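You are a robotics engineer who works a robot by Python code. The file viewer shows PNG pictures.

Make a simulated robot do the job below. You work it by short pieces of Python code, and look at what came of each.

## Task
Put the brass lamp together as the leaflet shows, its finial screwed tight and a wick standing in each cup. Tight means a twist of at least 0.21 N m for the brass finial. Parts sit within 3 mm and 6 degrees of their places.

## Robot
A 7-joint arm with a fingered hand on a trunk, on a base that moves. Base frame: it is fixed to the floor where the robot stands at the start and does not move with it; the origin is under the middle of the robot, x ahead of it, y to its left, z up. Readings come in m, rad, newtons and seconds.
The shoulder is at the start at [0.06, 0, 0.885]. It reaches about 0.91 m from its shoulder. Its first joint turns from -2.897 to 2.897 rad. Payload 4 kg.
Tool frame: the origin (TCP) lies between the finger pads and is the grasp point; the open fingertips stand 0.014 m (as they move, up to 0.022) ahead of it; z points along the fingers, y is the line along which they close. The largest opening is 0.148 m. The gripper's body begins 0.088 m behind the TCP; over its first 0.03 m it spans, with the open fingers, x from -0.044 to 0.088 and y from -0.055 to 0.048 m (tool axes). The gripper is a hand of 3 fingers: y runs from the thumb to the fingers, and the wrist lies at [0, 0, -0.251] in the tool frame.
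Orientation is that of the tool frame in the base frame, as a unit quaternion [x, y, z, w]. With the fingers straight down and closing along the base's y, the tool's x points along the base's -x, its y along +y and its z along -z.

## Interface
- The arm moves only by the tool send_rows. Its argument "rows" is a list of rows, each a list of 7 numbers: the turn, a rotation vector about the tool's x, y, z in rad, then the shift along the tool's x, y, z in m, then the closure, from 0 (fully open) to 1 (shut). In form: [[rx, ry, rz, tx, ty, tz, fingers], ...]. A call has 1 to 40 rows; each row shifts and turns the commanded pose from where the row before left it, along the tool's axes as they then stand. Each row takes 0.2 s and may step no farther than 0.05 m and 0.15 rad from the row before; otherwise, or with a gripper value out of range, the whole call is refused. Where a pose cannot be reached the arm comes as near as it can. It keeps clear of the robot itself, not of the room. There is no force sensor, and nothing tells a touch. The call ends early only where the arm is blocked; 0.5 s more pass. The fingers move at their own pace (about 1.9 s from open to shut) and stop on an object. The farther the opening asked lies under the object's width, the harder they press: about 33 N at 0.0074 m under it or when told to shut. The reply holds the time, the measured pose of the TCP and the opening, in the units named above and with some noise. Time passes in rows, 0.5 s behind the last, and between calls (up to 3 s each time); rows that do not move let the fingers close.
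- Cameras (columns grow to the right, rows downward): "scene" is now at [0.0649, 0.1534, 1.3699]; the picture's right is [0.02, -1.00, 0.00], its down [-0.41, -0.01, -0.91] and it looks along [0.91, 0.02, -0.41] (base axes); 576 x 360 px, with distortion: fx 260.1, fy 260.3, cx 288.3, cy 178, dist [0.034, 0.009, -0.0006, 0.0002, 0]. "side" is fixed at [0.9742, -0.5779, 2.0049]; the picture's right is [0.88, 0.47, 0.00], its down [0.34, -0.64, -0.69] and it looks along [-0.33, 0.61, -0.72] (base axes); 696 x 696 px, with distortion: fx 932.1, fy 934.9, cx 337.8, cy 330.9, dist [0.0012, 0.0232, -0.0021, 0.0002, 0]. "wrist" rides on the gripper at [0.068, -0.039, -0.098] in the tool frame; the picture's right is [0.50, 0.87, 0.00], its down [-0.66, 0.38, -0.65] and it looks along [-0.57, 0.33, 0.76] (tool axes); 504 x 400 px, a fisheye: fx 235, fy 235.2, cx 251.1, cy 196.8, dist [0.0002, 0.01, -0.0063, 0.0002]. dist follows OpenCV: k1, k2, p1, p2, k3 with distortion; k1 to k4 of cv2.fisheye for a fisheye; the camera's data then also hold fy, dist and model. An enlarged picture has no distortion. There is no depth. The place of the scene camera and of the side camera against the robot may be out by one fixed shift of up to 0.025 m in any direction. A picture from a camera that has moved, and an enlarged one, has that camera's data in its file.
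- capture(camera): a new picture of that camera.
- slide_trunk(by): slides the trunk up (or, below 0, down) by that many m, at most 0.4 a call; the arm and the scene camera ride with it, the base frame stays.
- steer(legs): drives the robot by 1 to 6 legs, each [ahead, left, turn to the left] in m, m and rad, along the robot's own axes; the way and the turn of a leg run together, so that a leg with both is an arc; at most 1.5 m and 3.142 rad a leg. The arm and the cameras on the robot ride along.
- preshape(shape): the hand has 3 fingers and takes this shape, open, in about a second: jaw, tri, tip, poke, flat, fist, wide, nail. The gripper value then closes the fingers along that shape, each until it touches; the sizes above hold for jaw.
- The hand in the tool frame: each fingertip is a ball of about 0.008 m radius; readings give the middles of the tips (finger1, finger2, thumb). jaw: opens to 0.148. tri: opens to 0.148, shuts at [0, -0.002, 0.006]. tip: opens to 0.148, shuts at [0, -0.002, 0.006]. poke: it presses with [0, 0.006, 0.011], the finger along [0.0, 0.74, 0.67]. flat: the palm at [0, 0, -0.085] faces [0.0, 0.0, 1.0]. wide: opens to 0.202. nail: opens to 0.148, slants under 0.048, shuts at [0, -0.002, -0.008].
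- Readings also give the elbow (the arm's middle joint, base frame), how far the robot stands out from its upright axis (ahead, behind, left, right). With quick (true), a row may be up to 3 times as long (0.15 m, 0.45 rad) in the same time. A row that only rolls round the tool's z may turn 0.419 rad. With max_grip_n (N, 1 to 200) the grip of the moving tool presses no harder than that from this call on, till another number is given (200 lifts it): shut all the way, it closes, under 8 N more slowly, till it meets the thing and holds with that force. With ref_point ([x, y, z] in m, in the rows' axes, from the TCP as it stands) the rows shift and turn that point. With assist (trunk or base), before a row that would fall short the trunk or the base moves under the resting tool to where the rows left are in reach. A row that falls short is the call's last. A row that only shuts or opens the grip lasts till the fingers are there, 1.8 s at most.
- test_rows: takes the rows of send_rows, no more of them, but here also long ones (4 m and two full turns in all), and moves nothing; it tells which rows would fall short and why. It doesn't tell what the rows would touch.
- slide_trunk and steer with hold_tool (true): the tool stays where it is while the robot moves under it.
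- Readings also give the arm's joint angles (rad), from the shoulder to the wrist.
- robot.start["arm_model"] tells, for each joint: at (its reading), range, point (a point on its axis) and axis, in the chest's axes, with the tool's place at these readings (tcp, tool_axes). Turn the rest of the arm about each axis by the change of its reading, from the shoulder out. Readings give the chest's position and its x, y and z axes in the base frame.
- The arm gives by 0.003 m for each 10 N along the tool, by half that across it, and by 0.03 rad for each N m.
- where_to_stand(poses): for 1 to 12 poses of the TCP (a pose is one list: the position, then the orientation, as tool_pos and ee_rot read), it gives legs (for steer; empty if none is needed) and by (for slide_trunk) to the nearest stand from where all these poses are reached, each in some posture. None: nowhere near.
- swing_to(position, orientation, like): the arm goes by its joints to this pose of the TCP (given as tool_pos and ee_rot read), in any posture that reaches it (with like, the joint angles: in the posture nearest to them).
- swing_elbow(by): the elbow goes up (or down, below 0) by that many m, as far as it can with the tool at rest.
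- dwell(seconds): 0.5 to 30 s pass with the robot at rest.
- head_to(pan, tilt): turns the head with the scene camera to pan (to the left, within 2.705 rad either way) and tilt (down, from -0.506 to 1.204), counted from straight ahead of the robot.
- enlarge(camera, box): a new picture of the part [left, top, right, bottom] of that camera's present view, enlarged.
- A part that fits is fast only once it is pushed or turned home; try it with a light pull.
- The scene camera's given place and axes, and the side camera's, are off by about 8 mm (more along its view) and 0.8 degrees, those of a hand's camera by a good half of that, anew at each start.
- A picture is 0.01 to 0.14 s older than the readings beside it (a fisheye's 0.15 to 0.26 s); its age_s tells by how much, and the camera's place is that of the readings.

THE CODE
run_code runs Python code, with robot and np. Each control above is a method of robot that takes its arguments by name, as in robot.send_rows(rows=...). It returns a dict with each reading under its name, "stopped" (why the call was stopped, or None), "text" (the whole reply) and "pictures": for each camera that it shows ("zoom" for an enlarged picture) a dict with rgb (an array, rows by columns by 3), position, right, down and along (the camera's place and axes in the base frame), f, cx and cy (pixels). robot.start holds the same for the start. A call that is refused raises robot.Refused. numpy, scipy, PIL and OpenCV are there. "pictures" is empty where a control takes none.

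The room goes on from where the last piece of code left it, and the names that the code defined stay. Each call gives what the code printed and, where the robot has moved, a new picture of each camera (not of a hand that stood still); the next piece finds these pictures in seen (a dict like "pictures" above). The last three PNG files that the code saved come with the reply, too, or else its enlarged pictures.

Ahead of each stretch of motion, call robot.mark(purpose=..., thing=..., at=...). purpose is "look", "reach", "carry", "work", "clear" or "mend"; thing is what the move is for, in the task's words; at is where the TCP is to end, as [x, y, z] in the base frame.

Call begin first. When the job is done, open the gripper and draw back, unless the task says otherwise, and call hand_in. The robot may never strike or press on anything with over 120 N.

Request:
begin()

```text
The code runs in /workdir/runs/start0.
time_s: 0.0
tool_pos: [0.3592, -0.1443, 1.1317]
ee_rot: [0.0, 1.0, 0.0, 0.0]
width: 0.1477
shape: jaw
fingertips: [[0.0706, 0.0412, 0.0062], [-0.0711, 0.0414, 0.0056], [0.0007, -0.0819, 0.0068]]
joint angles: [-0.246, 0.056, -0.756, 1.117, 0.042, 1.983, -2.063]
elbow: [0.1078, -0.0148, 1.2204]
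trunk travel left (down, up): [-0.32, 0.27]
robot x, y, heading: [-0.0008, 0.0007, -0.001]
stands out: [0.442, 0.285, 0.33, 0.261]
chest position: [-0.0006, 0.0002, 0.8844]
chest axes: [[1.0, 0.0, 0.0], [0.0, 1.0, 0.0], [0.0, 0.0, 1.0]]
head pan, tilt: [0.019, 0.417]
at 0 s; pictures: scene, wrist, side
```

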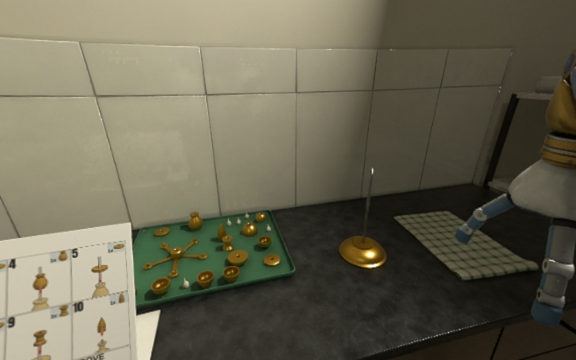

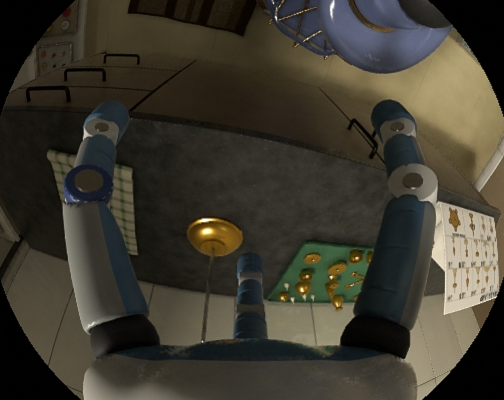

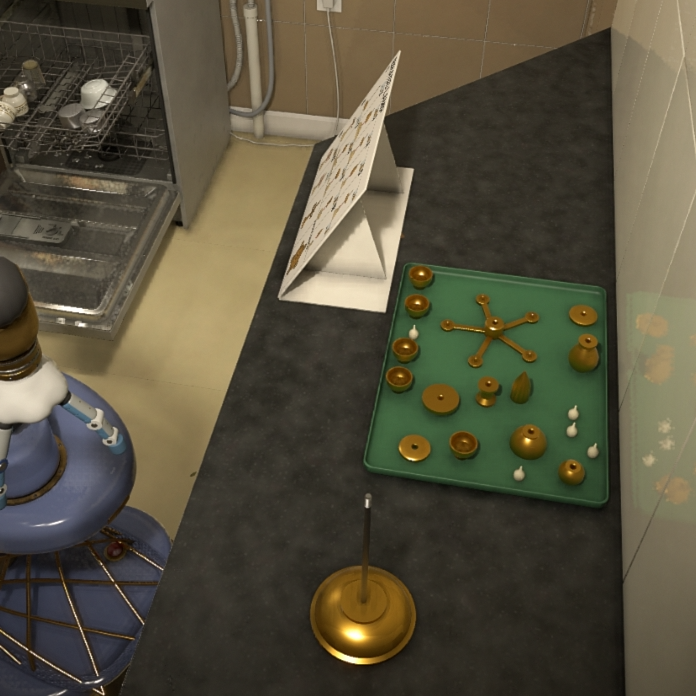

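```python
print(robot.start.keys())
print(robot.start['arm_model'])
for k,v in robot.start['pictures'].items():
    print(k,{a:b for a,b in v.items() if a!='rgb'})
robot.mark(purpose="look", thing="leaflet", at=[0.3592,-0.1443,1.1317])
r=robot.head_to(pan=0.6,tilt=0.6)
print(r['text'])
```

```text
dict_keys(['stopped', 'text', 'time_s', 'tool_pos', 'ee_rot', 'width', 'shape', 'fingertips', 'joint angles', 'elbow', 'trunk travel left (down, up)', 'robot x, y, heading', 'stands out', 'chest position', 'chest axes', 'head pan, tilt', 'pictures', 'arm_model'])
{'at': [-0.24627, 0.05637, -0.75608, 1.11771, 0.04224, 1.98287, -2.0628], 'range': [[-2.86234, 2.86234], [-1.46608, 2.05949], [-2.56563, 2.56563], [0.03491, 2.56563], [-2.86234, 2.86234], [-2.00713, 2.00713], [-3.00197, 3.00197]], 'point': [[0.06, 0.0, -0.1617], [0.06, 0.0, 0.0002], [0.0655, 0.0014, 0.101], [0.1102, -0.0132, 0.3348], [0.1817, -0.0498, 0.4096], [0.3593, -0.145, 0.4976], [0.3593, -0.145, 0.4276]], 'axis': [[0.0, 0.0, -1.0], [-0.2439, 0.9698, 0.0], [0.0547, 0.0137, 0.9984], [0.4869, 0.8726, -0.0386], [0.8077, -0.433, 0.4002], [0.4724, 0.8814, 0.0001], [-0.0003, 0.0003, -1.0]], 'slides': [False, False, False, False, False, False, False], 'tcp': [0.3592, -0.1449, 0.2469], 'tool_axes': [[-1.0, 0.0, 0.0003], [0.0, 1.0, 0.0003], [-0.0003, 0.0003, -1.0]]}
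scene {'position': array([0.0649, 0.1534, 1.3699]), 'right': array([ 0.0191, -0.9998,  0.    ]), 'down': array([-0.4051, -0.0078, -0.9143]), 'along': array([ 0.9141,  0.0174, -0.4051]), 'f': 260.1, 'cx': 288.3, 'cy': 178.0, 'fy': 260.3, 'dist': array([ 0.034 ,  0.009 , -0.0006,  0.0002,  0.    ]), 'model': 'radial', 'age_s': 0.053}
wrist {'position': array([ 0.2905, -0.1843,  1.2317]), 'right': array([-5.002e-01,  8.659e-01, -8.000e-04]), 'down': array([0.6549, 0.379 , 0.6538]), 'along': array([ 0.5665,  0.3265, -0.7567]), 'f': 235.0, 'cx': 251.1, 'cy': 196.8, 'fy': 235.2, 'dist': array([ 0.0002,  0.01  , -0.0063,  0.0002]), 'model': 'fisheye', 'age_s': 0.208}
side {'position': array([ 0.9742, -0.5779,  2.0049]), 'right': array([0.8826, 0.4702, 0.    ]), 'down': array([ 0.3396, -0.6374, -0.6917]), 'along': array([-0.3252,  0.6104, -0.7222]), 'f': 932.1, 'cx': 337.8, 'cy': 330.9, 'fy': 934.9, 'dist': array([ 0.0012,  0.0232, -0.0021,  0.0002,  0.    ]), 'model': 'radial', 'age_s': 0.05}
time_s: 1.4
tool_pos: [0.3592, -0.1443, 1.1317]
ee_rot: [0.0, 1.0, 0.0, 0.0]
width: 0.1477
shape: jaw
fingertips: [[0.0706, 0.0412, 0.0062], [-0.0711, 0.0414, 0.0056], [0.0007, -0.0819, 0.0068]]
joint angles: [-0.246, 0.056, -0.756, 1.117, 0.042, 1.983, -2.063]
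elbow: [0.1078, -0.0148, 1.2204]
trunk travel left (down, up): [-0.32, 0.27]
robot x, y, heading: [-0.0008, 0.0007, -0.001]
stands out: [0.442, 0.285, 0.331, 0.261]
chest position: [-0.0006, 0.0002, 0.8844]
chest axes: [[1.0, 0.0, 0.0], [0.0, 1.0, 0.0], [0.0, 0.0, 1.0]]
head pan, tilt: [0.602, 0.602]
at 1 s; pictures: scene, wrist, side
```

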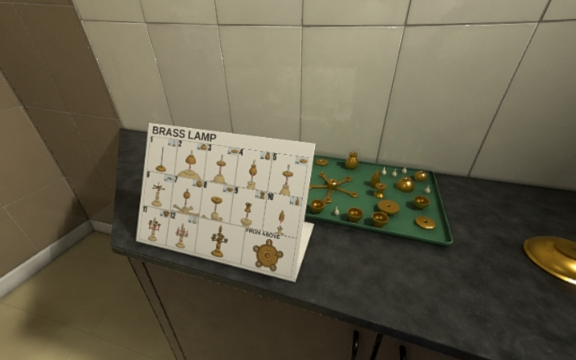

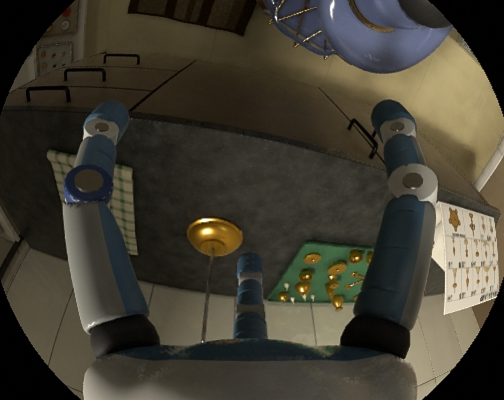

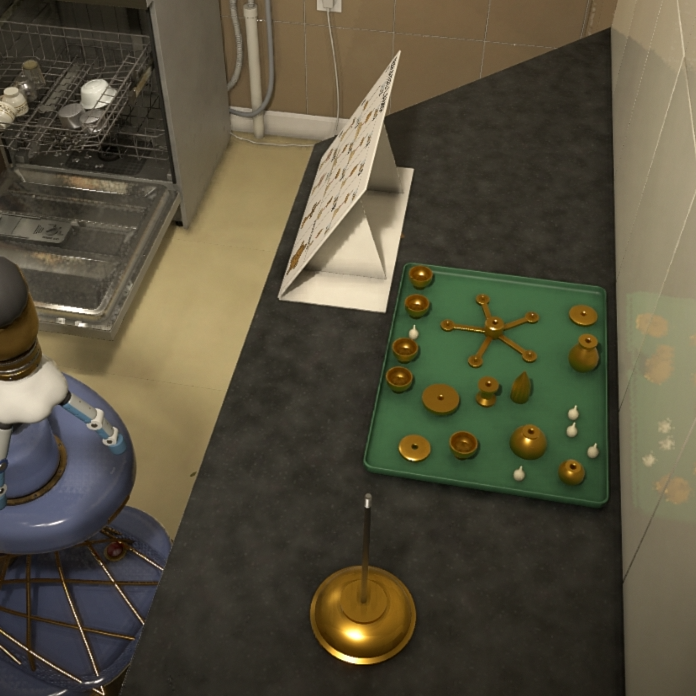

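```python
from PIL import Image
import cv2
def zoom(cam,box,name=None):
    r=robot.enlarge(camera=cam,box=box)
    p=r['pictures']['zoom']
    if name: Image.fromarray(p['rgb']).save(name)
    return p
p=zoom('scene',[130,115,325,290],'l0.png')
print({a:b for a,b in p.items() if a!='rgb'},p['rgb'].shape)
p=zoom('scene',[138,130,238,215],'l1.png')
p=zoom('scene',[220,140,320,225],'l2.png')
```

```text
{'position': array([0.037 , 0.2176, 1.3475]), 'right': array([ 0.5662, -0.8243,  0.    ]), 'down': array([-0.4664, -0.3204, -0.8245]), 'along': array([ 0.6796,  0.4668, -0.5658]), 'f': 535.9, 'cx': 411.0, 'cy': 129.2, 'age_s': 0.047} (358, 576, 3)
at 1 s; pictures: l0.png, l1.png, l2.png
```

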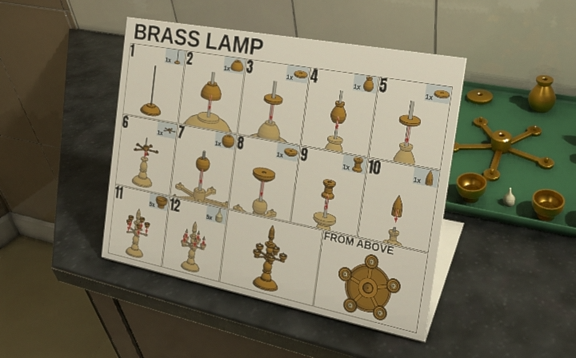

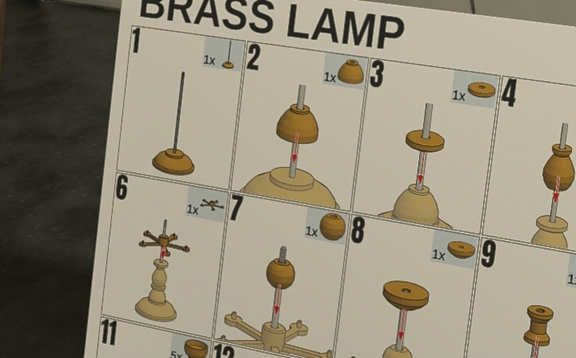

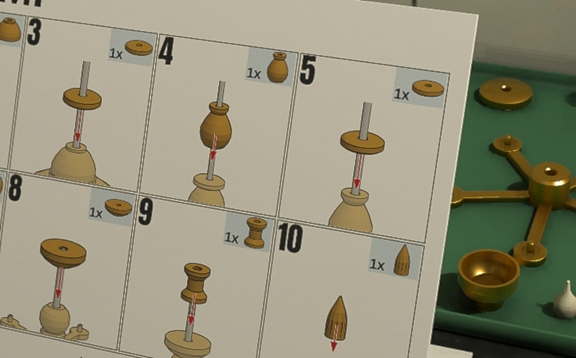

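```python
p=zoom('scene',[135,200,231,260],'l0.png')
p=zoom('scene',[195,215,291,280],'l1.png')
p=zoom('scene',[140,170,236,230],'l2.png')
```

```text
at 1 s; pictures: l0.png, l1.png, l2.png
```

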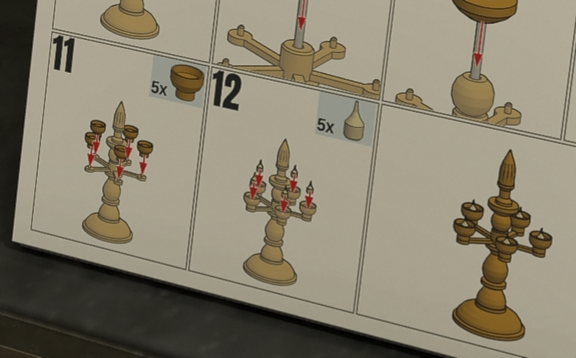

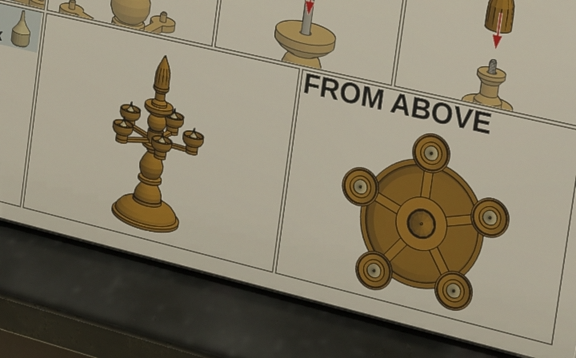

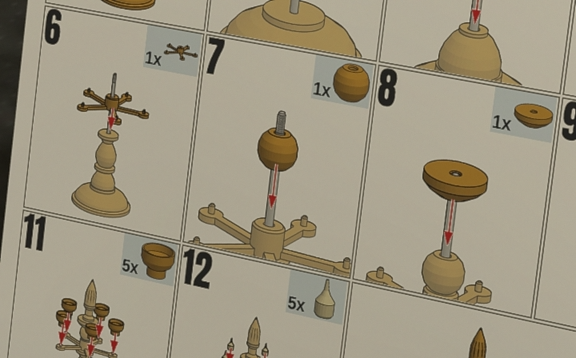

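```python
p=zoom('side',[355,250,625,520],'l0.png')
print({a:b for a,b in p.items() if a!='rgb'},p['rgb'].shape)
p=zoom('side',[270,480,470,680],'l1.png')
p=zoom('scene',[300,140,460,250],'l2.png')
```

```text
{'position': array([ 0.9742, -0.5779,  2.0049]), 'right': array([0.8826, 0.4702, 0.    ]), 'down': array([ 0.3396, -0.6374, -0.6917]), 'along': array([-0.3252,  0.6104, -0.7222]), 'f': 2403.2, 'cx': -44.5, 'cy': 208.4, 'age_s': 0.044} (696, 696, 3)
at 1 s; pictures: l0.png, l1.png, l2.png
```

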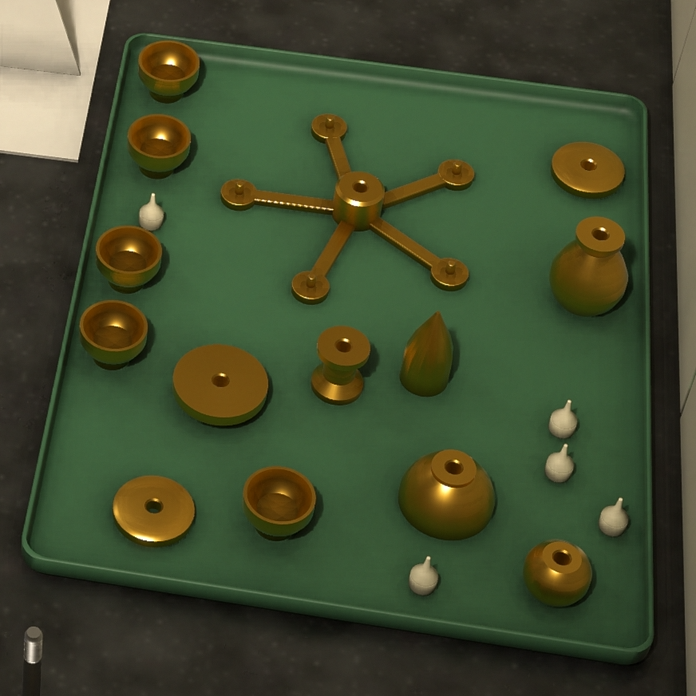

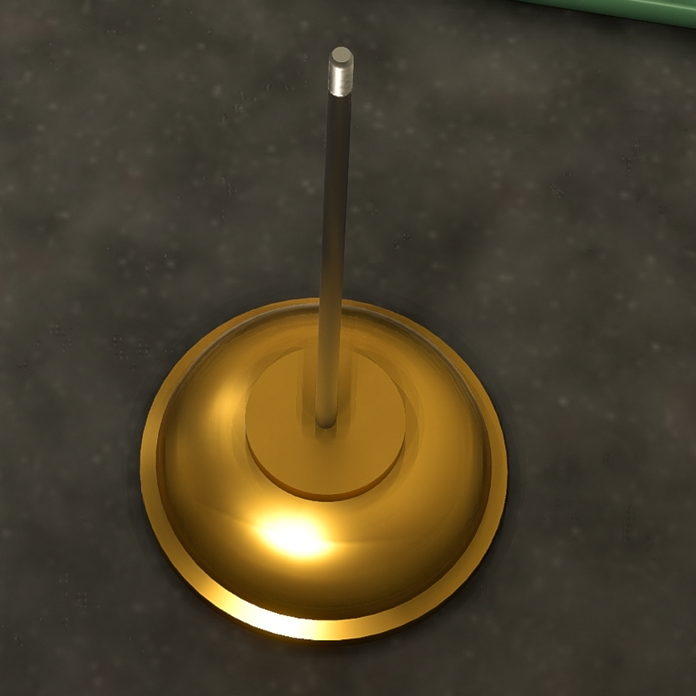

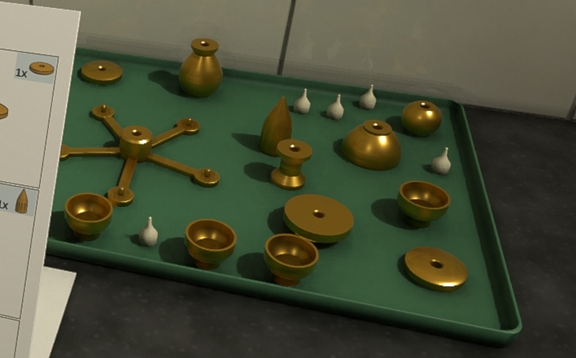

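```python
p=zoom('scene',[200,140,264,185],'l0.png')
p=zoom('scene',[255,148,319,198],'l1.png')
p=zoom('scene',[165,135,229,180],'l2.png')
```

```text
at 1 s; pictures: l0.png, l1.png, l2.png
```

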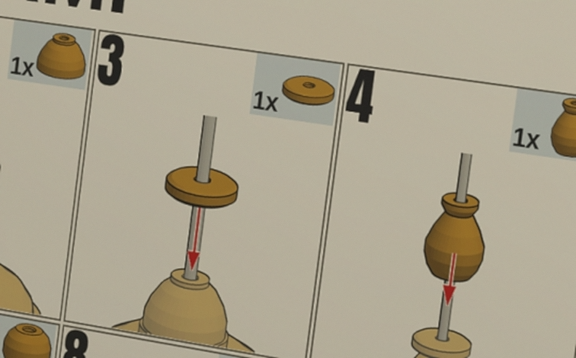

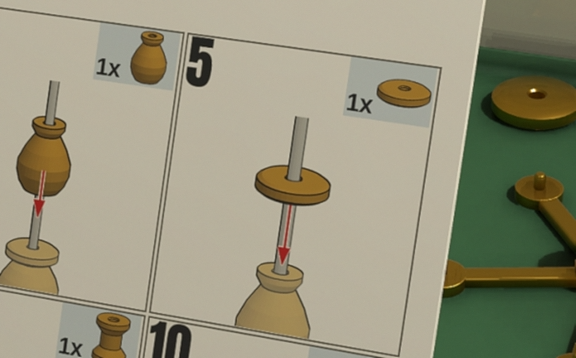

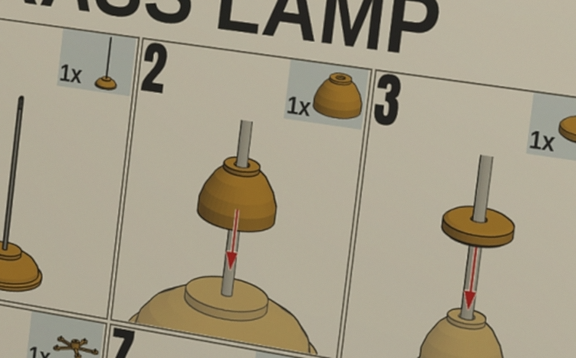

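```python
Z={}
Z['a']=zoom('side',[505,280,621,396],'l0.png')
Z['b']=zoom('side',[380,365,496,481],'l1.png')
Z['c']=zoom('side',[495,380,611,496],'l2.png')
```

```text
at 1 s; pictures: l0.png, l1.png, l2.png
```

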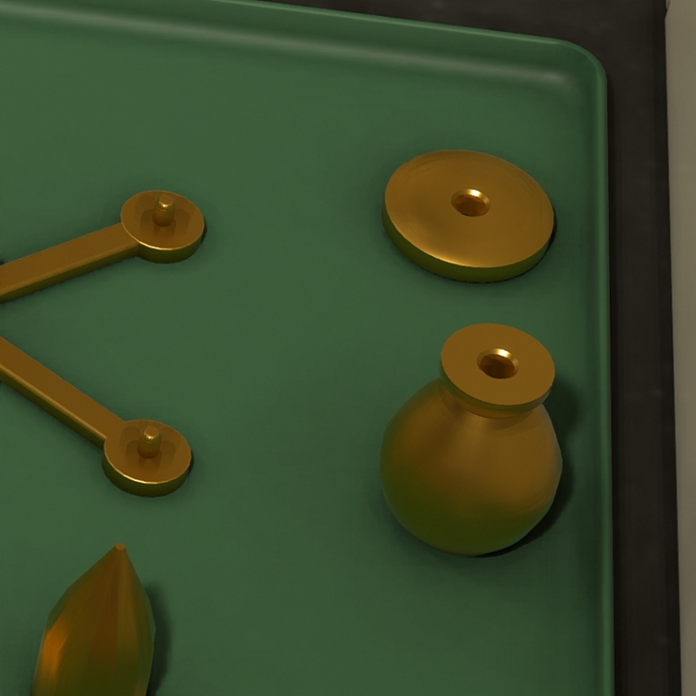

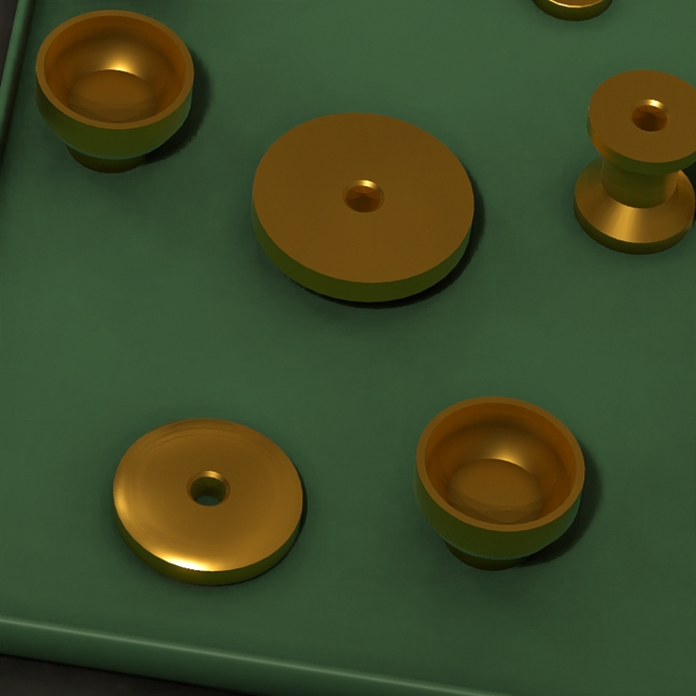

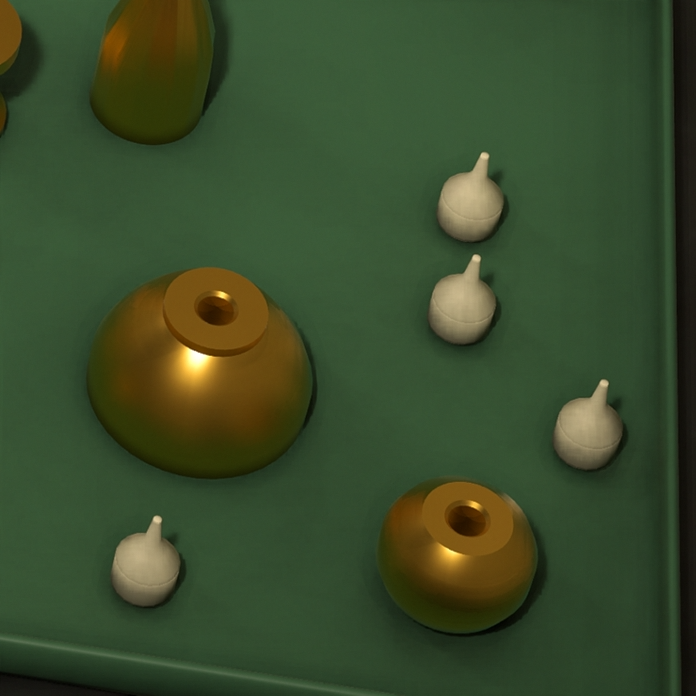

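```python
from scipy.spatial.transform import Rotation as Rot
from scipy.optimize import least_squares
def ray(p,u,v):
    m=p.get('model'); f=p['f']; fy=p.get('fy',f)
    if m=='fisheye':
        K=np.array([[f,0,p['cx']],[0,fy,p['cy']],[0,0,1.]])
        x,y=cv2.fisheye.undistortPoints(np.array([[[u,v]]],float),K,np.array(p['dist'],float)).ravel()
    elif m=='radial':
        K=np.array([[f,0,p['cx']],[0,fy,p['cy']],[0,0,1.]])
        x,y=cv2.undistortPoints(np.array([[[u,v]]],float),K,np.array(p['dist'],float)).ravel()
    else:
        x,y=(u-p['cx'])/f,(v-p['cy'])/fy
    d=x*np.array(p['right'])+y*np.array(p['down'])+np.array(p['along'])
    return np.array(p['position']),d/np.linalg.norm(d)
def tri(rays):
    A=np.zeros((3,3));b=np.zeros(3)
    for o,d in rays:
        M=np.eye(3)-np.outer(d,d);A+=M;b+=M@o
    x=np.linalg.solve(A,b)
    return x,[np.linalg.norm(np.cross(x-o,d)) for o,d in rays]
Z['s1']=zoom('scene',[305,145,401,205],'l0.png')
Z['s2']=zoom('scene',[365,165,461,225],'l1.png')
Z['s3']=zoom('scene',[305,185,401,245],'l2.png')
for k in ['s1','s2','s3']: print({a:b for a,b in Z[k].items() if a in('f','cx','cy')})
```

```text
{'f': 1555.4, 'cx': -96.6, 'cy': 196.9}
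{'f': 1561.8, 'cx': -451.3, 'cy': 77.3}
{'f': 1557.5, 'cx': -97.1, 'cy': -41.9}
at 1 s; pictures: l0.png, l1.png, l2.png
```

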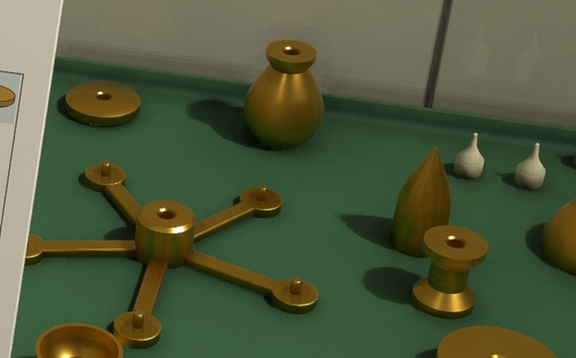

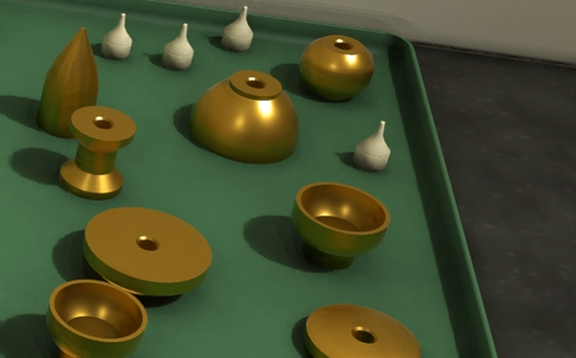

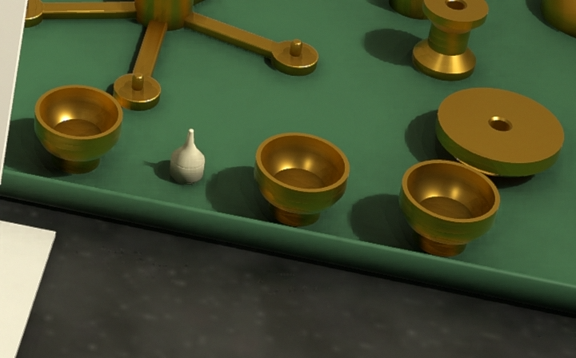

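```python
Z['d']=zoom('side',[430,285,546,401],'l0.png')
Z['e']=zoom('side',[375,258,491,374],'l1.png')
Z['f']=zoom('side',[310,480,426,596],'l2.png')
pts={'discF':[('a',470,202),('s1',103.5,96)],
'vase':[('a',497.5,364),('s1',291,50)],
'spool':[('b',650,115.5),('s1',455.5,242)],
'dish':[('b',363.5,195.5),('s2',147.5,243)],
'discN':[('b',209,488),('s2',363.5,335.5)],
'dome':[('c',215.5,307.5),('s2',256,82)],
'ball':[('c',467.5,518),('s2',343,44.5)],
'fin':[('a',120.5,546),('s1',435,148.5)],
'w1':[('c',485,155),('s2',123,14.5)],
'w2':[('c',476,257),('s2',185,24.5)],
'w3':[('c',604,382),('s2',244.5,7.5)],
'w4':[('c',157.5,519),('s2',382.5,122.5)],
'cupE':[('b',500.5,464),('s2',341.5,209.5)],
'cupD':[('b',115,70),('s3',450,189)],
}
for k,v in pts.items():
    x,e=tri([ray(Z[a],u,w) for a,u,w in v]); print(k,x.round(4),np.round(e,4))
```

```text
discF [0.8131 0.6071 0.8536] [0.0177 0.0177]
vase [0.8451 0.5007 0.904 ] [0.0161 0.0161]
spool [0.7324 0.3599 0.8853] [0.014 0.014]
dish [0.672  0.3149 0.8681] [0.0132 0.0132]
discN [0.6729 0.2164 0.8599] [0.0127 0.0127]
dome [0.822  0.3061 0.8811] [0.0146 0.0146]
ball [0.8974 0.277  0.876 ] [0.0154 0.0154]
fin [0.7782 0.3908 0.9078] [0.0148 0.0148]
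w1 [0.8659 0.3903 0.8727] [0.0161 0.0161]
w2 [0.8742 0.3571 0.8732] [0.0159 0.0159]
w3 [0.9145 0.3343 0.8724] [0.0162 0.0162]
w4 [0.8304 0.2432 0.875 ] [0.0145 0.0145]
cupE [0.7389 0.2442 0.8766] [0.0135 0.0135]
cupD [0.5994 0.3165 0.8789] [0.0119 0.0119]
at 1 s; pictures: l0.png, l1.png, l2.png
```

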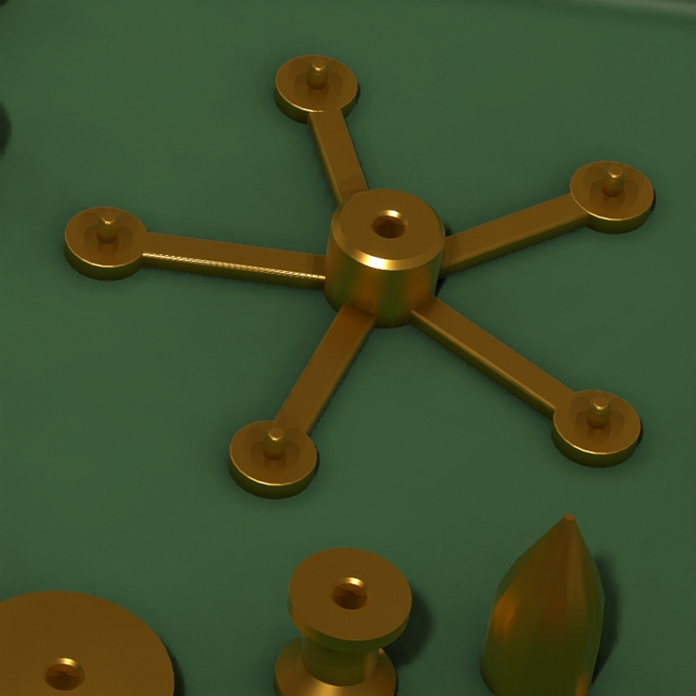

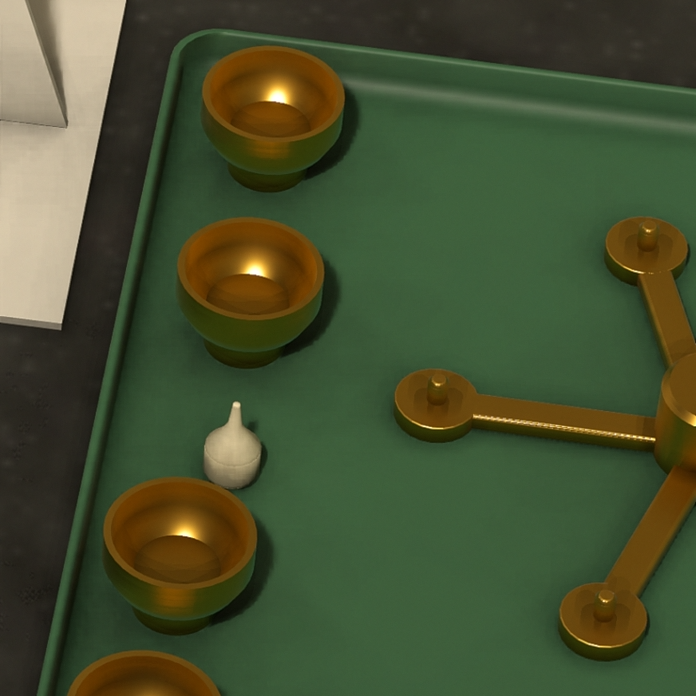

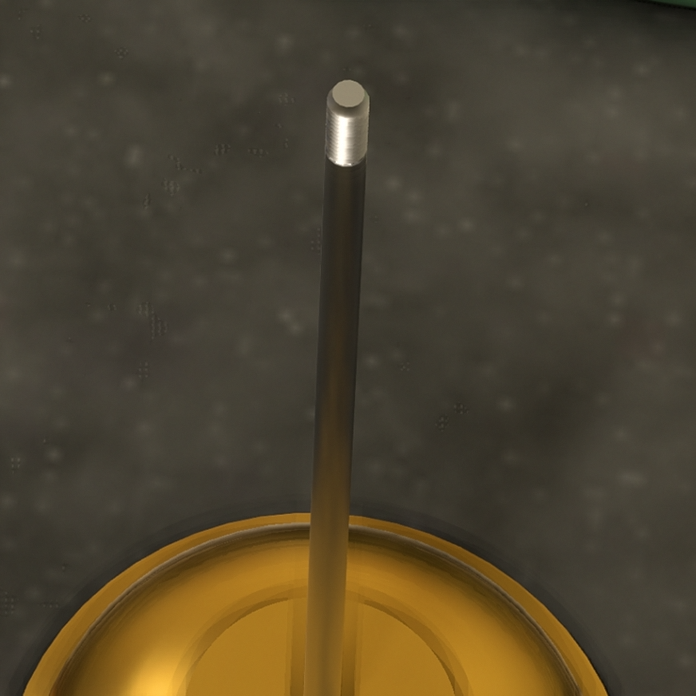

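```python
Z['w1']=zoom('wrist',[272,240,372,320],'l0.png')
Z['w2']=zoom('wrist',[170,210,270,345],'l1.png')
Z['g']=zoom('side',[0,380,140,520],'l2.png')
for k in ['w1','w2','g']: print({a:b for a,b in Z[k].items() if a!='rgb'})
def onplane(p,u,v,z):
    o,d=ray(p,u,v); return o+d*(z-o[2])/d[2]
S0=robot.start['pictures']['side']; C0=robot.start['pictures']['scene']; W0=robot.start['pictures']['wrist']
for n,(u,v) in dict(edge1=(122,690),edge2=(312,147),wall1=(622,690),wall2=(610,30),base=(363,618),leaf1=(280,298),leaf2=(386,310),leaf3=(413,169),tr1=(364,468),tr2=(608,504),tr3=(607,288),tr4=(404,263)).items():
    print(n,onplane(S0,u,v,0.845).round(3))
print(tri([ray(S0,368,495.5),ray(C0,372.5,169)]))
```

```text
{'position': array([ 0.2905, -0.1843,  1.2317]), 'right': array([-5.002e-01,  8.659e-01, -8.000e-04]), 'down': array([0.6549, 0.379 , 0.6538]), 'along': array([ 0.5665,  0.3265, -0.7566]), 'f': 932.4, 'cx': -84.2, 'cy': -134.2, 'age_s': 0.202}
{'position': array([ 0.2905, -0.1843,  1.2317]), 'right': array([-5.002e-01,  8.659e-01, -8.000e-04]), 'down': array([0.6549, 0.379 , 0.6538]), 'along': array([ 0.5665,  0.3265, -0.7566]), 'f': 711.8, 'cx': 367.7, 'cy': -40.3, 'age_s': 0.202}
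{'position': array([ 0.9742, -0.5779,  2.0049]), 'right': array([0.8826, 0.4702, 0.    ]), 'down': array([ 0.3396, -0.6374, -0.6917]), 'along': array([-0.3252,  0.6104, -0.7222]), 'f': 4634.7, 'cx': 1679.7, 'cy': -243.6, 'age_s': 0.044}
edge1 [ 0.506 -0.277  0.845]
edge2 [0.151 0.852 0.845]
wall1 [1.062 0.019 0.845]
wall2 [0.564 1.628 0.845]
base [ 0.73  -0.048  0.845]
leaf1 [0.323 0.425 0.845]
leaf2 [0.503 0.487 0.845]
leaf3 [0.372 0.882 0.845]
tr1 [0.621 0.168 0.845]
tr2 [0.966 0.279 0.845]
tr3 [0.83  0.724 0.845]
tr4 [0.478 0.613 0.845]
(array([ 0.72063107, -0.04896112,  1.11422943]), [np.float64(0.012017023604074408), np.float64(0.012017023604074714)])
at 1 s; pictures: l0.png, l1.png, l2.png
```

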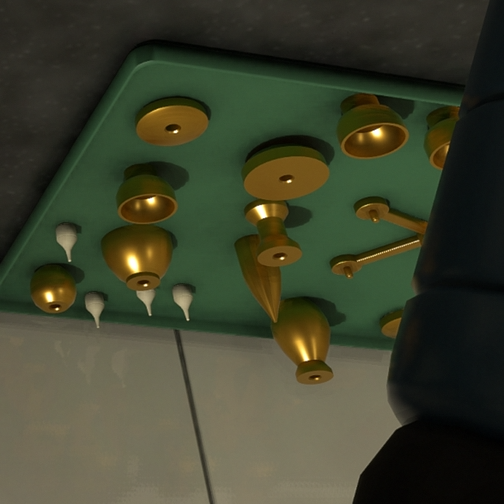

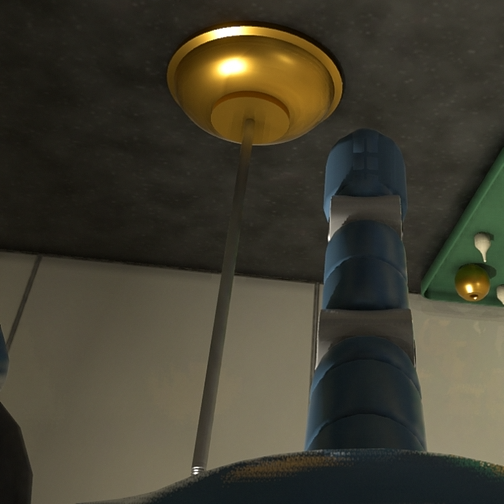

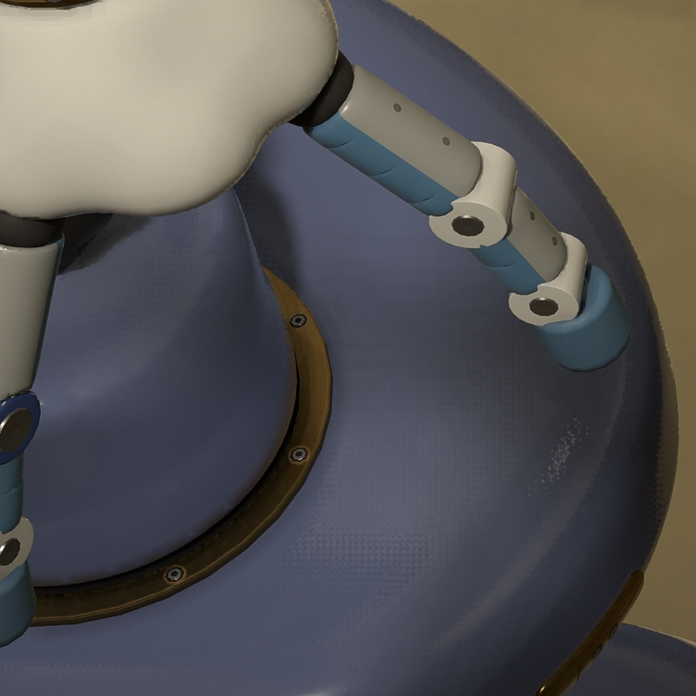

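```python
q=[0,1,0,0]
def quat(yaw,tilt=0,tdir=0.305):
    # fingers down, turned by yaw about base z from the start orientation; tilt leans the fingers toward heading tdir
    R=Rot.from_euler('z',yaw)*Rot.from_quat([0,1,0,0])
    ax=np.array([np.sin(tdir),-np.cos(tdir),0])
    return Rot.from_rotvec(ax*tilt)*R
for name,P in dict(vase=[0.845,0.50,0.87],discF=[0.813,0.607,0.86],dome=[0.822,0.306,0.86],ball=[0.897,0.277,0.86],rod=[0.725,-0.048,1.13]).items():
  for tilt in [0,0.3,0.6]:
    r=robot.where_to_stand(poses=[P+list(quat(0.3,tilt).as_quat())])
    print(name,tilt,r['text'])
zoom('side',[0,360,340,696],'l0.png')
zoom('wrist',[220,0,480,180],'l1.png');
```

```text
vase 0 legs: None
by: None
vase 0.3 legs: None
by: None
vase 0.6 legs: [[0.075, 0.225, 0.0]]
by: 0.2
discF 0 legs: None
by: None
discF 0.3 legs: None
by: None
discF 0.6 legs: [[0.0, 0.45, 0.0]]
by: 0.2
dome 0 legs: None
by: None
dome 0.3 legs: [[0.075, 0.225, 0.0]]
by: 0.2
dome 0.6 legs: [[0.075, 0.225, 0.0]]
by: 0.2
ball 0 legs: None
by: None
ball 0.3 legs: None
by: None
ball 0.6 legs: [[0.075, 0.225, 0.0]]
by: 0.2
rod 0 legs: [[0.15, -0.075, 0.0]]
by: 0.2
rod 0.3 legs: [[0.15, -0.075, 0.0]]
by: 0.2
rod 0.6 legs: [[0.075, 0.0, 0.0]]
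by: 0.2
at 1 s; pictures: scene, wrist, side, l0.png, l1.png
```

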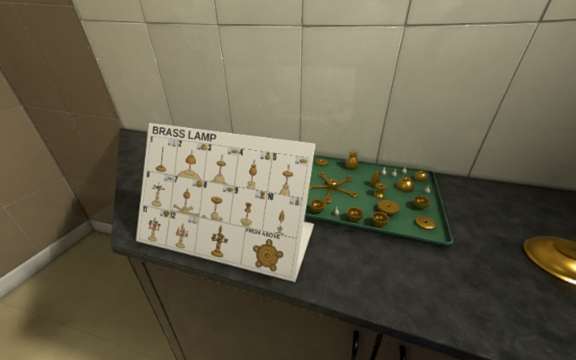

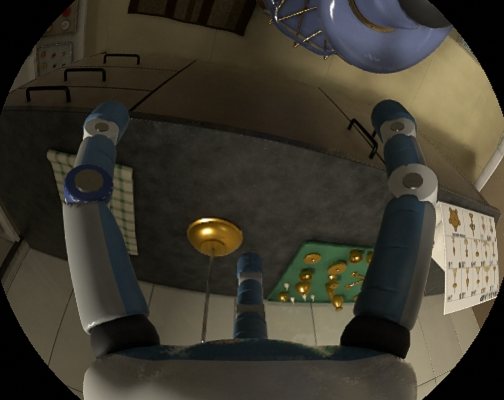

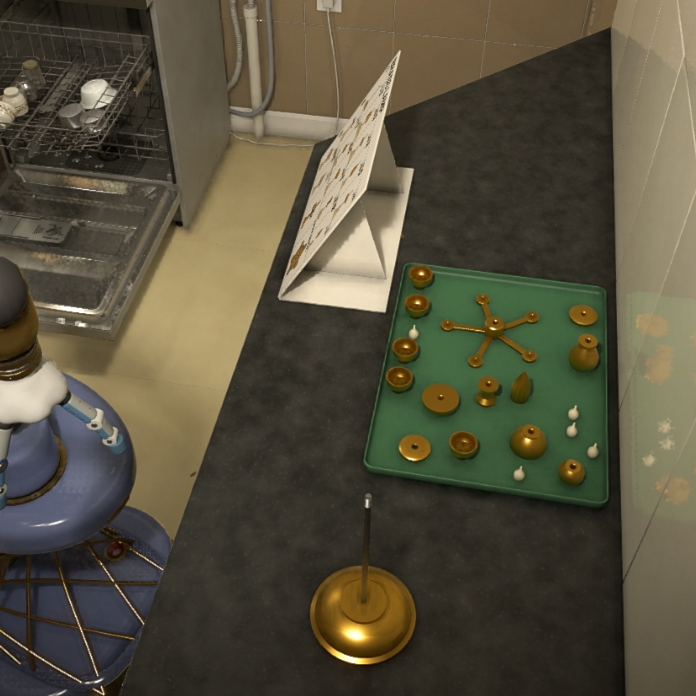

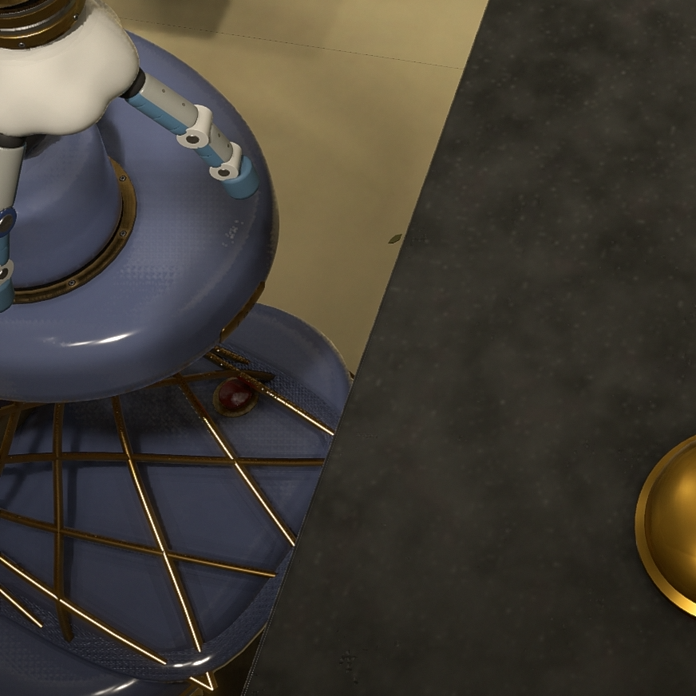

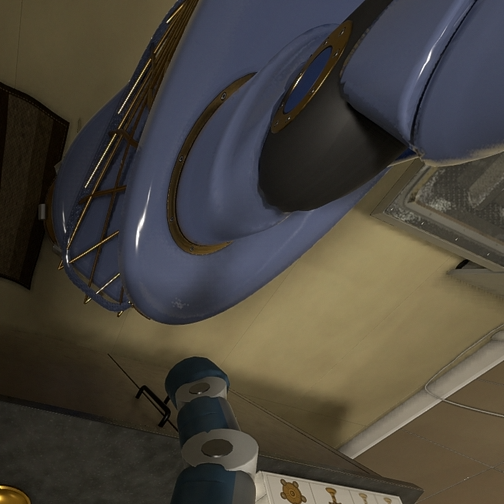

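```python
Z['S0']=S0;Z['C0']=C0;Z['W0']=W0
Z['h']=zoom('side',[305,555,421,671],'l0.png')
Z['s4']=zoom('scene',[500,215,576,300],'l1.png')
im=Image.fromarray(C0['rgb']).crop((330,150,576,340)).resize((984,760),Image.BICUBIC); im.save('l2.png')
def camof(p):
    if abs(p['position'][2]-2.0049)<1e-3: return 'side'
    if p['rgb'].shape[1]==576 or p.get('cam')=='scene': return 'scene'
    return 'wrist'
for k,p in Z.items(): p['cam']='side' if abs(p['position'][2]-2.0049)<1e-3 else ('wrist' if k[0] in 'wW' else 'scene')
print({k:(p['cam'],p['rgb'].shape) for k,p in Z.items()})
```

```text
{'a': ('side', (696, 696, 3)), 'b': ('side', (696, 696, 3)), 'c': ('side', (696, 696, 3)), 's1': ('scene', (358, 576, 3)), 's2': ('scene', (358, 576, 3)), 's3': ('scene', (358, 576, 3)), 'd': ('side', (696, 696, 3)), 'e': ('side', (696, 696, 3)), 'f': ('side', (696, 696, 3)), 'w1': ('wrist', (504, 504, 3)), 'w2': ('wrist', (504, 504, 3)), 'g': ('side', (696, 696, 3)), 'S0': ('side', (696, 696, 3)), 'C0': ('scene', (360, 576, 3)), 'W0': ('wrist', (400, 504, 3)), 'h': ('side', (696, 696, 3)), 's4': ('scene', (358, 576, 3))}
at 1 s; pictures: l0.png, l1.png, l2.png
```

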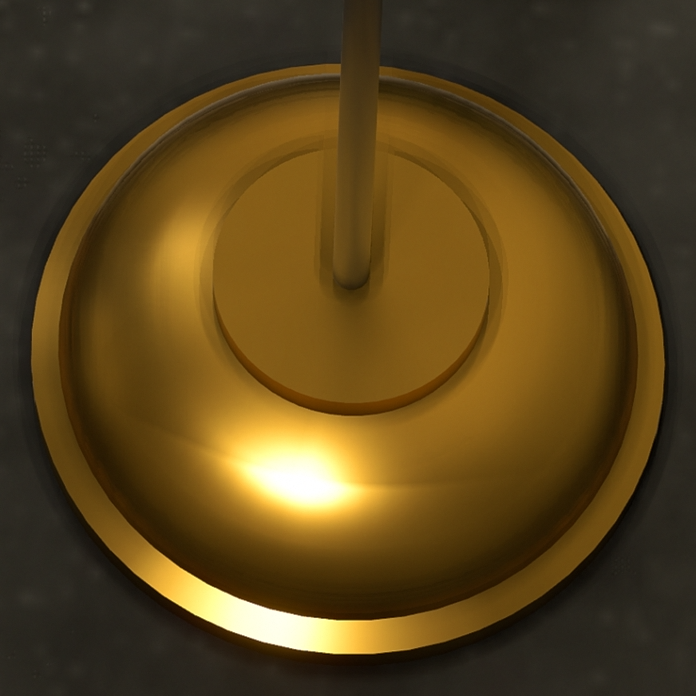

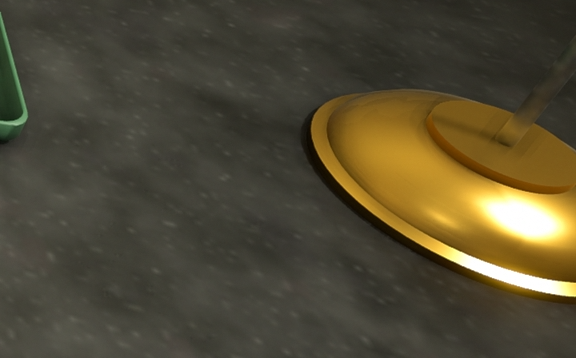

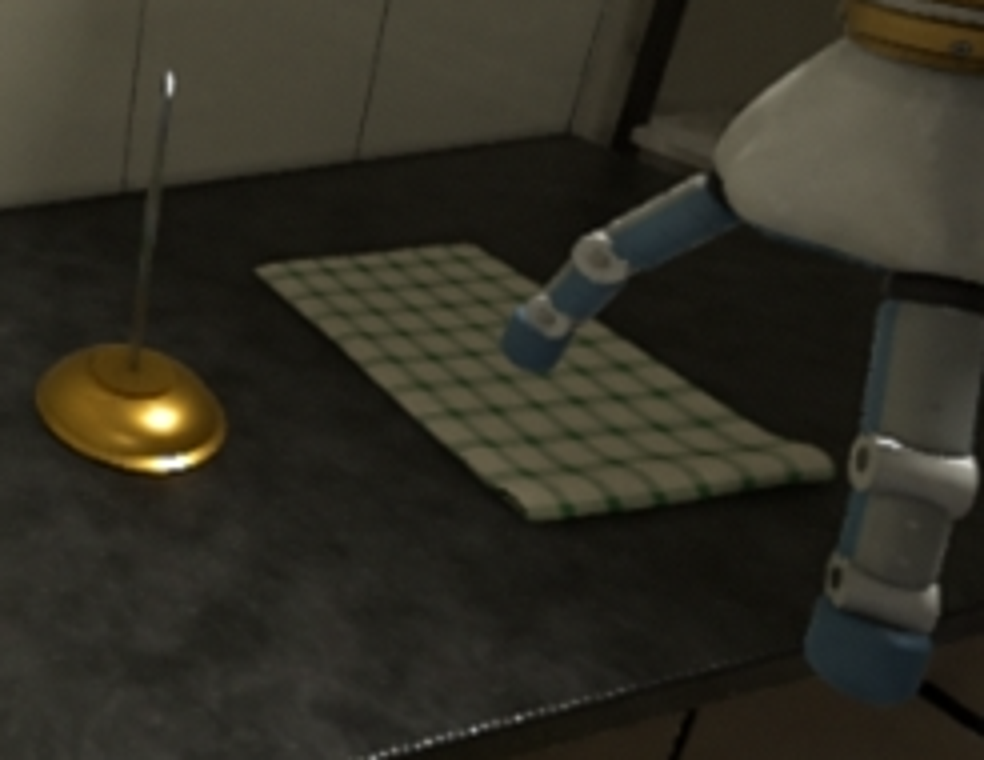

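```python
def camR(p):
    M=np.array([p['right'],p['down'],p['along']]).T
    U,_,Vt=np.linalg.svd(M); return U@Vt
def norm_xy(p,u,v):
    o,d=ray(p,u,v); M=np.array([p['right'],p['down'],p['along']]).T
    c=np.linalg.solve(M,d); return c[:2]/c[2]
CAL=dict(side=np.zeros(9),scene=np.zeros(9),wrist=np.zeros(9))
def pose(p,cal=None):
    c=(cal or CAL)[p['cam']]; R=camR(p)
    return np.array(p['position'])+R@c[3:6]+c[6:9], R@Rot.from_rotvec(c[:3]).as_matrix()
def cray(p,u,v,cal=None):
    o,R=pose(p,cal); d=R@np.append(norm_xy(p,u,v),1); return o,d/np.linalg.norm(d)
def proj(p,X,cal=None):
    o,R=pose(p,cal); c=(np.atleast_2d(X)-o)@R
    K=np.array([[p['f'],0,p['cx']],[0,p.get('fy',p['f']),p['cy']],[0,0,1.]])
    m=p.get('model')
    if m=='fisheye': uv=cv2.fisheye.projectPoints(c[None],np.zeros(3),np.zeros(3),K,np.array(p['dist'],float))[0][0]
    elif m=='radial': uv=cv2.projectPoints(c,np.zeros(3),np.zeros(3),K,np.array(p['dist'],float))[0][:,0]
    else: uv=c[:,:2]/c[:,2:]*[K[0,0],K[1,1]]+K[:2,2]
    return uv if np.ndim(X)>1 else uv[0]
def cplane(p,u,v,z):
    o,d=cray(p,u,v); return o+d*(z-o[2])/d[2]
add={'discN':('w1',173,128.5),'dish':('w1',287.5,179),'spool':('w1',280.5,255),'dome':('w1',144,283),'ball':('w1',55.5,307),'vase':('w1',314.5,377.5),'fin':('w1',276,322.5),
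'w1':('w1',187,320),'w2':('w1',149.5,315.5),'w3':('w1',98,327),'w4':('w1',69.5,262),'cupE':('w1',147,208.5),'cupD':('w1',374,141)}
OBS={k:list(v) for k,v in pts.items()}
for k,v in add.items(): OBS[k].append(v)
OBS['hub']=[('d',389,223.5),('s1',166.5,214)]
OBS['p1']=[('d',318,66),('s1',106.5,164)]   # to be checked
OBS['p1']=[('d',613.5,174),('s1',106.5,164)]
OBS['p2']=[('d',600,402),('s1',263,189.5),('w1',349,275)]
OBS['p3']=[('d',274.5,433),('s1',297,282),('w1',372.5,216)]
OBS['p4']=[('d',107,218),('s1',138.5,316)]
OBS['w5']=[('e',237,404),('s3',191,130)]
OBS['cupC']=[('e',180.5,533),('s3',302,161)]
OBS['cupB']=[('e',250.5,269),('s3',79,111)]
OBS['rodtop']=[('f',348.5,93.5),('C0',372.2,167.6)]
OBS['rodbot']=[('h',351.5,274),('s4',505,141),('w2',250,118),('C0',363.3,242)]
KNOWN=[ (np.array([0.4303,-0.1029,1.1261]),'g',587,335,0.003),(np.array([0.4303,-0.1029,1.1261]),'C0',463.3,235.3,0.003),(np.array([0.2886,-0.1029,1.1255]),'C0',546.7,312.5,0.003),
 (np.array([0.3585,-0.2262,1.1249]),'w2',366,168,0.002)]
LEVEL=[['w1','w2','w3','w4','w5'],['cupB','cupC','cupD','cupE'],['p1','p2','p3','p4'],['discF','discN']]
VERT=[('rodtop','rodbot')]
def BA(OBS,KNOWN,LEVEL,VERT,verbose=True):
    names=list(OBS); X0=np.array([tri([cray(Z[a],u,v) for a,u,v in OBS[k]])[0] for k in names])
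    NX={k:[(Z[a],norm_xy(Z[a],u,v)) for a,u,v in OBS[k]] for k in names}
    KN=[(X,Z[a],norm_xy(Z[a],u,v),s) for X,a,u,v,s in KNOWN]
    def unpack(x): return dict(side=x[:9],scene=x[9:18],wrist=x[18:27]),dict(zip(names,x[27:].reshape(-1,3)))
    def res(x):
        cal,P=unpack(x); r=[]; pc={}
        def ps(p):
            if id(p) not in pc: pc[id(p)]=pose(p,cal)
            return pc[id(p)]
        for k in names:
            for p,xy in NX[k]:
                o,R=ps(p); c=(P[k]-o)@R; s=1.0 if p['f']>300 and 'model' not in p else 0.5
                r+=list((c[:2]/c[2]-xy)*p['f']/s)
        for X,p,xy,s in KN:
            o,R=ps(p); c=(X-o)@R; r+=list((c[:2]/c[2]-xy)*c[2]/s)
        for L in LEVEL:
            z=np.array([P[k][2] for k in L]); r+=list((z-z.mean())/0.0002)
        for a,b in VERT: r+=list((P[a]-P[b])[:2]/0.0003)
        for n,sr,st,sh in [('side',0.009,0.006,0.012),('scene',0.009,0.006,0.012),('wrist',0.005,0.003,1e-5)]:
            r+=list(cal[n][:3]/sr)+list(cal[n][3:6]/st)+list(cal[n][6:]/sh)
        return np.array(r)
    x0=np.concatenate([CAL['side'],CAL['scene'],CAL['wrist'],X0.ravel()])
    s=least_squares(res,x0,x_scale=0.001,loss='soft_l1',f_scale=2)
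    cal,P=unpack(s.x); cov=np.linalg.inv(s.jac.T@s.jac); sd=np.sqrt(np.diag(cov))
    if verbose:
        for k in cal: print(k,cal[k].round(4))
        for i,k in enumerate(names):
            print(k,P[k].round(4),sd[27+3*i:30+3*i].round(4),[ (proj(Z[a],P[k],cal)-[u,v]).round(1).tolist() for a,u,v in OBS[k]])
        for X,a,u,v,_ in KNOWN: print(a,(proj(Z[a],X,cal)-[u,v]).round(1))
    return cal,P
cal,P=BA(OBS,KNOWN,LEVEL,VERT); CAL.update(cal)
```

```text
side [-0.002   0.0055  0.0049 -0.0006 -0.0018  0.0006 -0.0053  0.005   0.0033]
scene [ 0.0317 -0.0084  0.0028 -0.0062 -0.0002  0.0009 -0.0037  0.0073  0.0033]
wrist [-0.0017  0.0044  0.0041 -0.0066 -0.0044  0.0055  0.     -0.     -0.    ]
discF [0.8189 0.6266 0.8668] [0.0061 0.0075 0.0041] [[0.0, -0.0], [0.0, 0.0]]
vase [0.8504 0.5188 0.9167] [0.0061 0.0067 0.0038] [[0.2, -0.6], [0.6, 1.1], [-0.4, -0.2]]
spool [0.7377 0.3782 0.8945] [0.0051 0.0054 0.0039] [[-0.1, -0.2], [-0.3, 0.5], [-1.0, 0.6]]
dish [0.6773 0.3333 0.876 ] [0.0046 0.005  0.004 ] [[-0.0, -0.4], [-0.1, -0.0], [-1.0, -0.4]]
discN [0.6783 0.2343 0.8668] [0.0044 0.0043 0.004 ] [[-0.1, 0.1], [0.0, -0.4], [0.2, -0.4]]
dome [0.8274 0.3239 0.8911] [0.0056 0.0051 0.0039] [[0.0, -0.3], [-0.1, 0.6], [-0.7, 0.3]]
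ball [0.903  0.2945 0.8869] [0.0062 0.005  0.0039] [[-0.0, -0.1], [-0.2, 0.3], [-0.7, 0.3]]
fin [0.7834 0.4087 0.9187] [0.0054 0.0057 0.0037] [[-0.1, -0.3], [0.0, -0.5], [-0.8, -1.1]]
w1 [0.8717 0.4083 0.8847] [0.0061 0.0058 0.0039] [[0.0, -0.0], [0.2, -0.2], [0.2, -0.3]]
w2 [0.8799 0.375  0.8847] [0.0061 0.0056 0.0039] [[0.1, 0.1], [0.0, 0.0], [0.3, -0.5]]
w3 [0.9202 0.3518 0.8846] [0.0064 0.0055 0.0039] [[-0.1, -0.1], [0.2, -0.5], [-0.2, 0.3]]
w4 [0.836  0.2607 0.8847] [0.0056 0.0047 0.0039] [[0.0, 0.2], [-0.3, -0.3], [0.1, -1.3]]
cupE [0.7443 0.2617 0.8854] [0.0049 0.0045 0.0039] [[-0.1, -0.0], [0.5, -1.1], [0.6, -0.4]]
cupD [0.6043 0.3349 0.8855] [0.0041 0.0049 0.0039] [[0.7, -0.4], [0.5, 1.1], [0.2, -0.9]]
hub [0.6951 0.5211 0.8827] [0.0051 0.0065 0.004 ] [[-0.0, 0.1], [-0.1, -0.1]]
p1 [0.7418 0.5824 0.8697] [0.0055 0.0071 0.0041] [[0.1, -0.4], [0.5, 0.4]]
p2 [0.7683 0.4958 0.8697] [0.0055 0.0064 0.0041] [[-0.3, 1.0], [-1.1, -1.0], [0.4, 0.8]]
p3 [0.6932 0.4432 0.8697] [0.0049 0.0059 0.0041] [[-0.2, 1.7], [-0.6, -0.3], [3.2, 3.3]]
p4 [0.6201 0.4983 0.8697] [0.0046 0.0063 0.0041] [[-0.2, 0.4], [-0.5, -0.7]]
w5 [0.5788 0.4499 0.8846] [0.0042 0.0059 0.0039] [[-0.1, -0.1], [0.1, -0.2]]
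cupC [0.5857 0.3974 0.8854] [0.0041 0.0054 0.0039] [[0.2, -0.2], [0.2, 0.4]]
cupB [0.5604 0.4999 0.8854] [0.0043 0.0063 0.0039] [[0.1, -0.2], [0.2, 0.4]]
rodtop [ 0.7281 -0.0404  1.1349] [0.0045 0.0031 0.0028] [[-0.0, 0.2], [0.2, -0.4]]
rodbot [ 0.7281 -0.0405  0.893 ] [0.0045 0.0032 0.0038] [[-0.1, 0.1], [-0.2, 0.6], [1.1, 2.9], [0.0, 0.5]]
g [ -2. -36.]
C0 [-0.8 -0.6]
C0 [-2.9 -0.6]
w2 [-456.  -469.7]
at 1 s; pictures: none, as the robot has not moved
```

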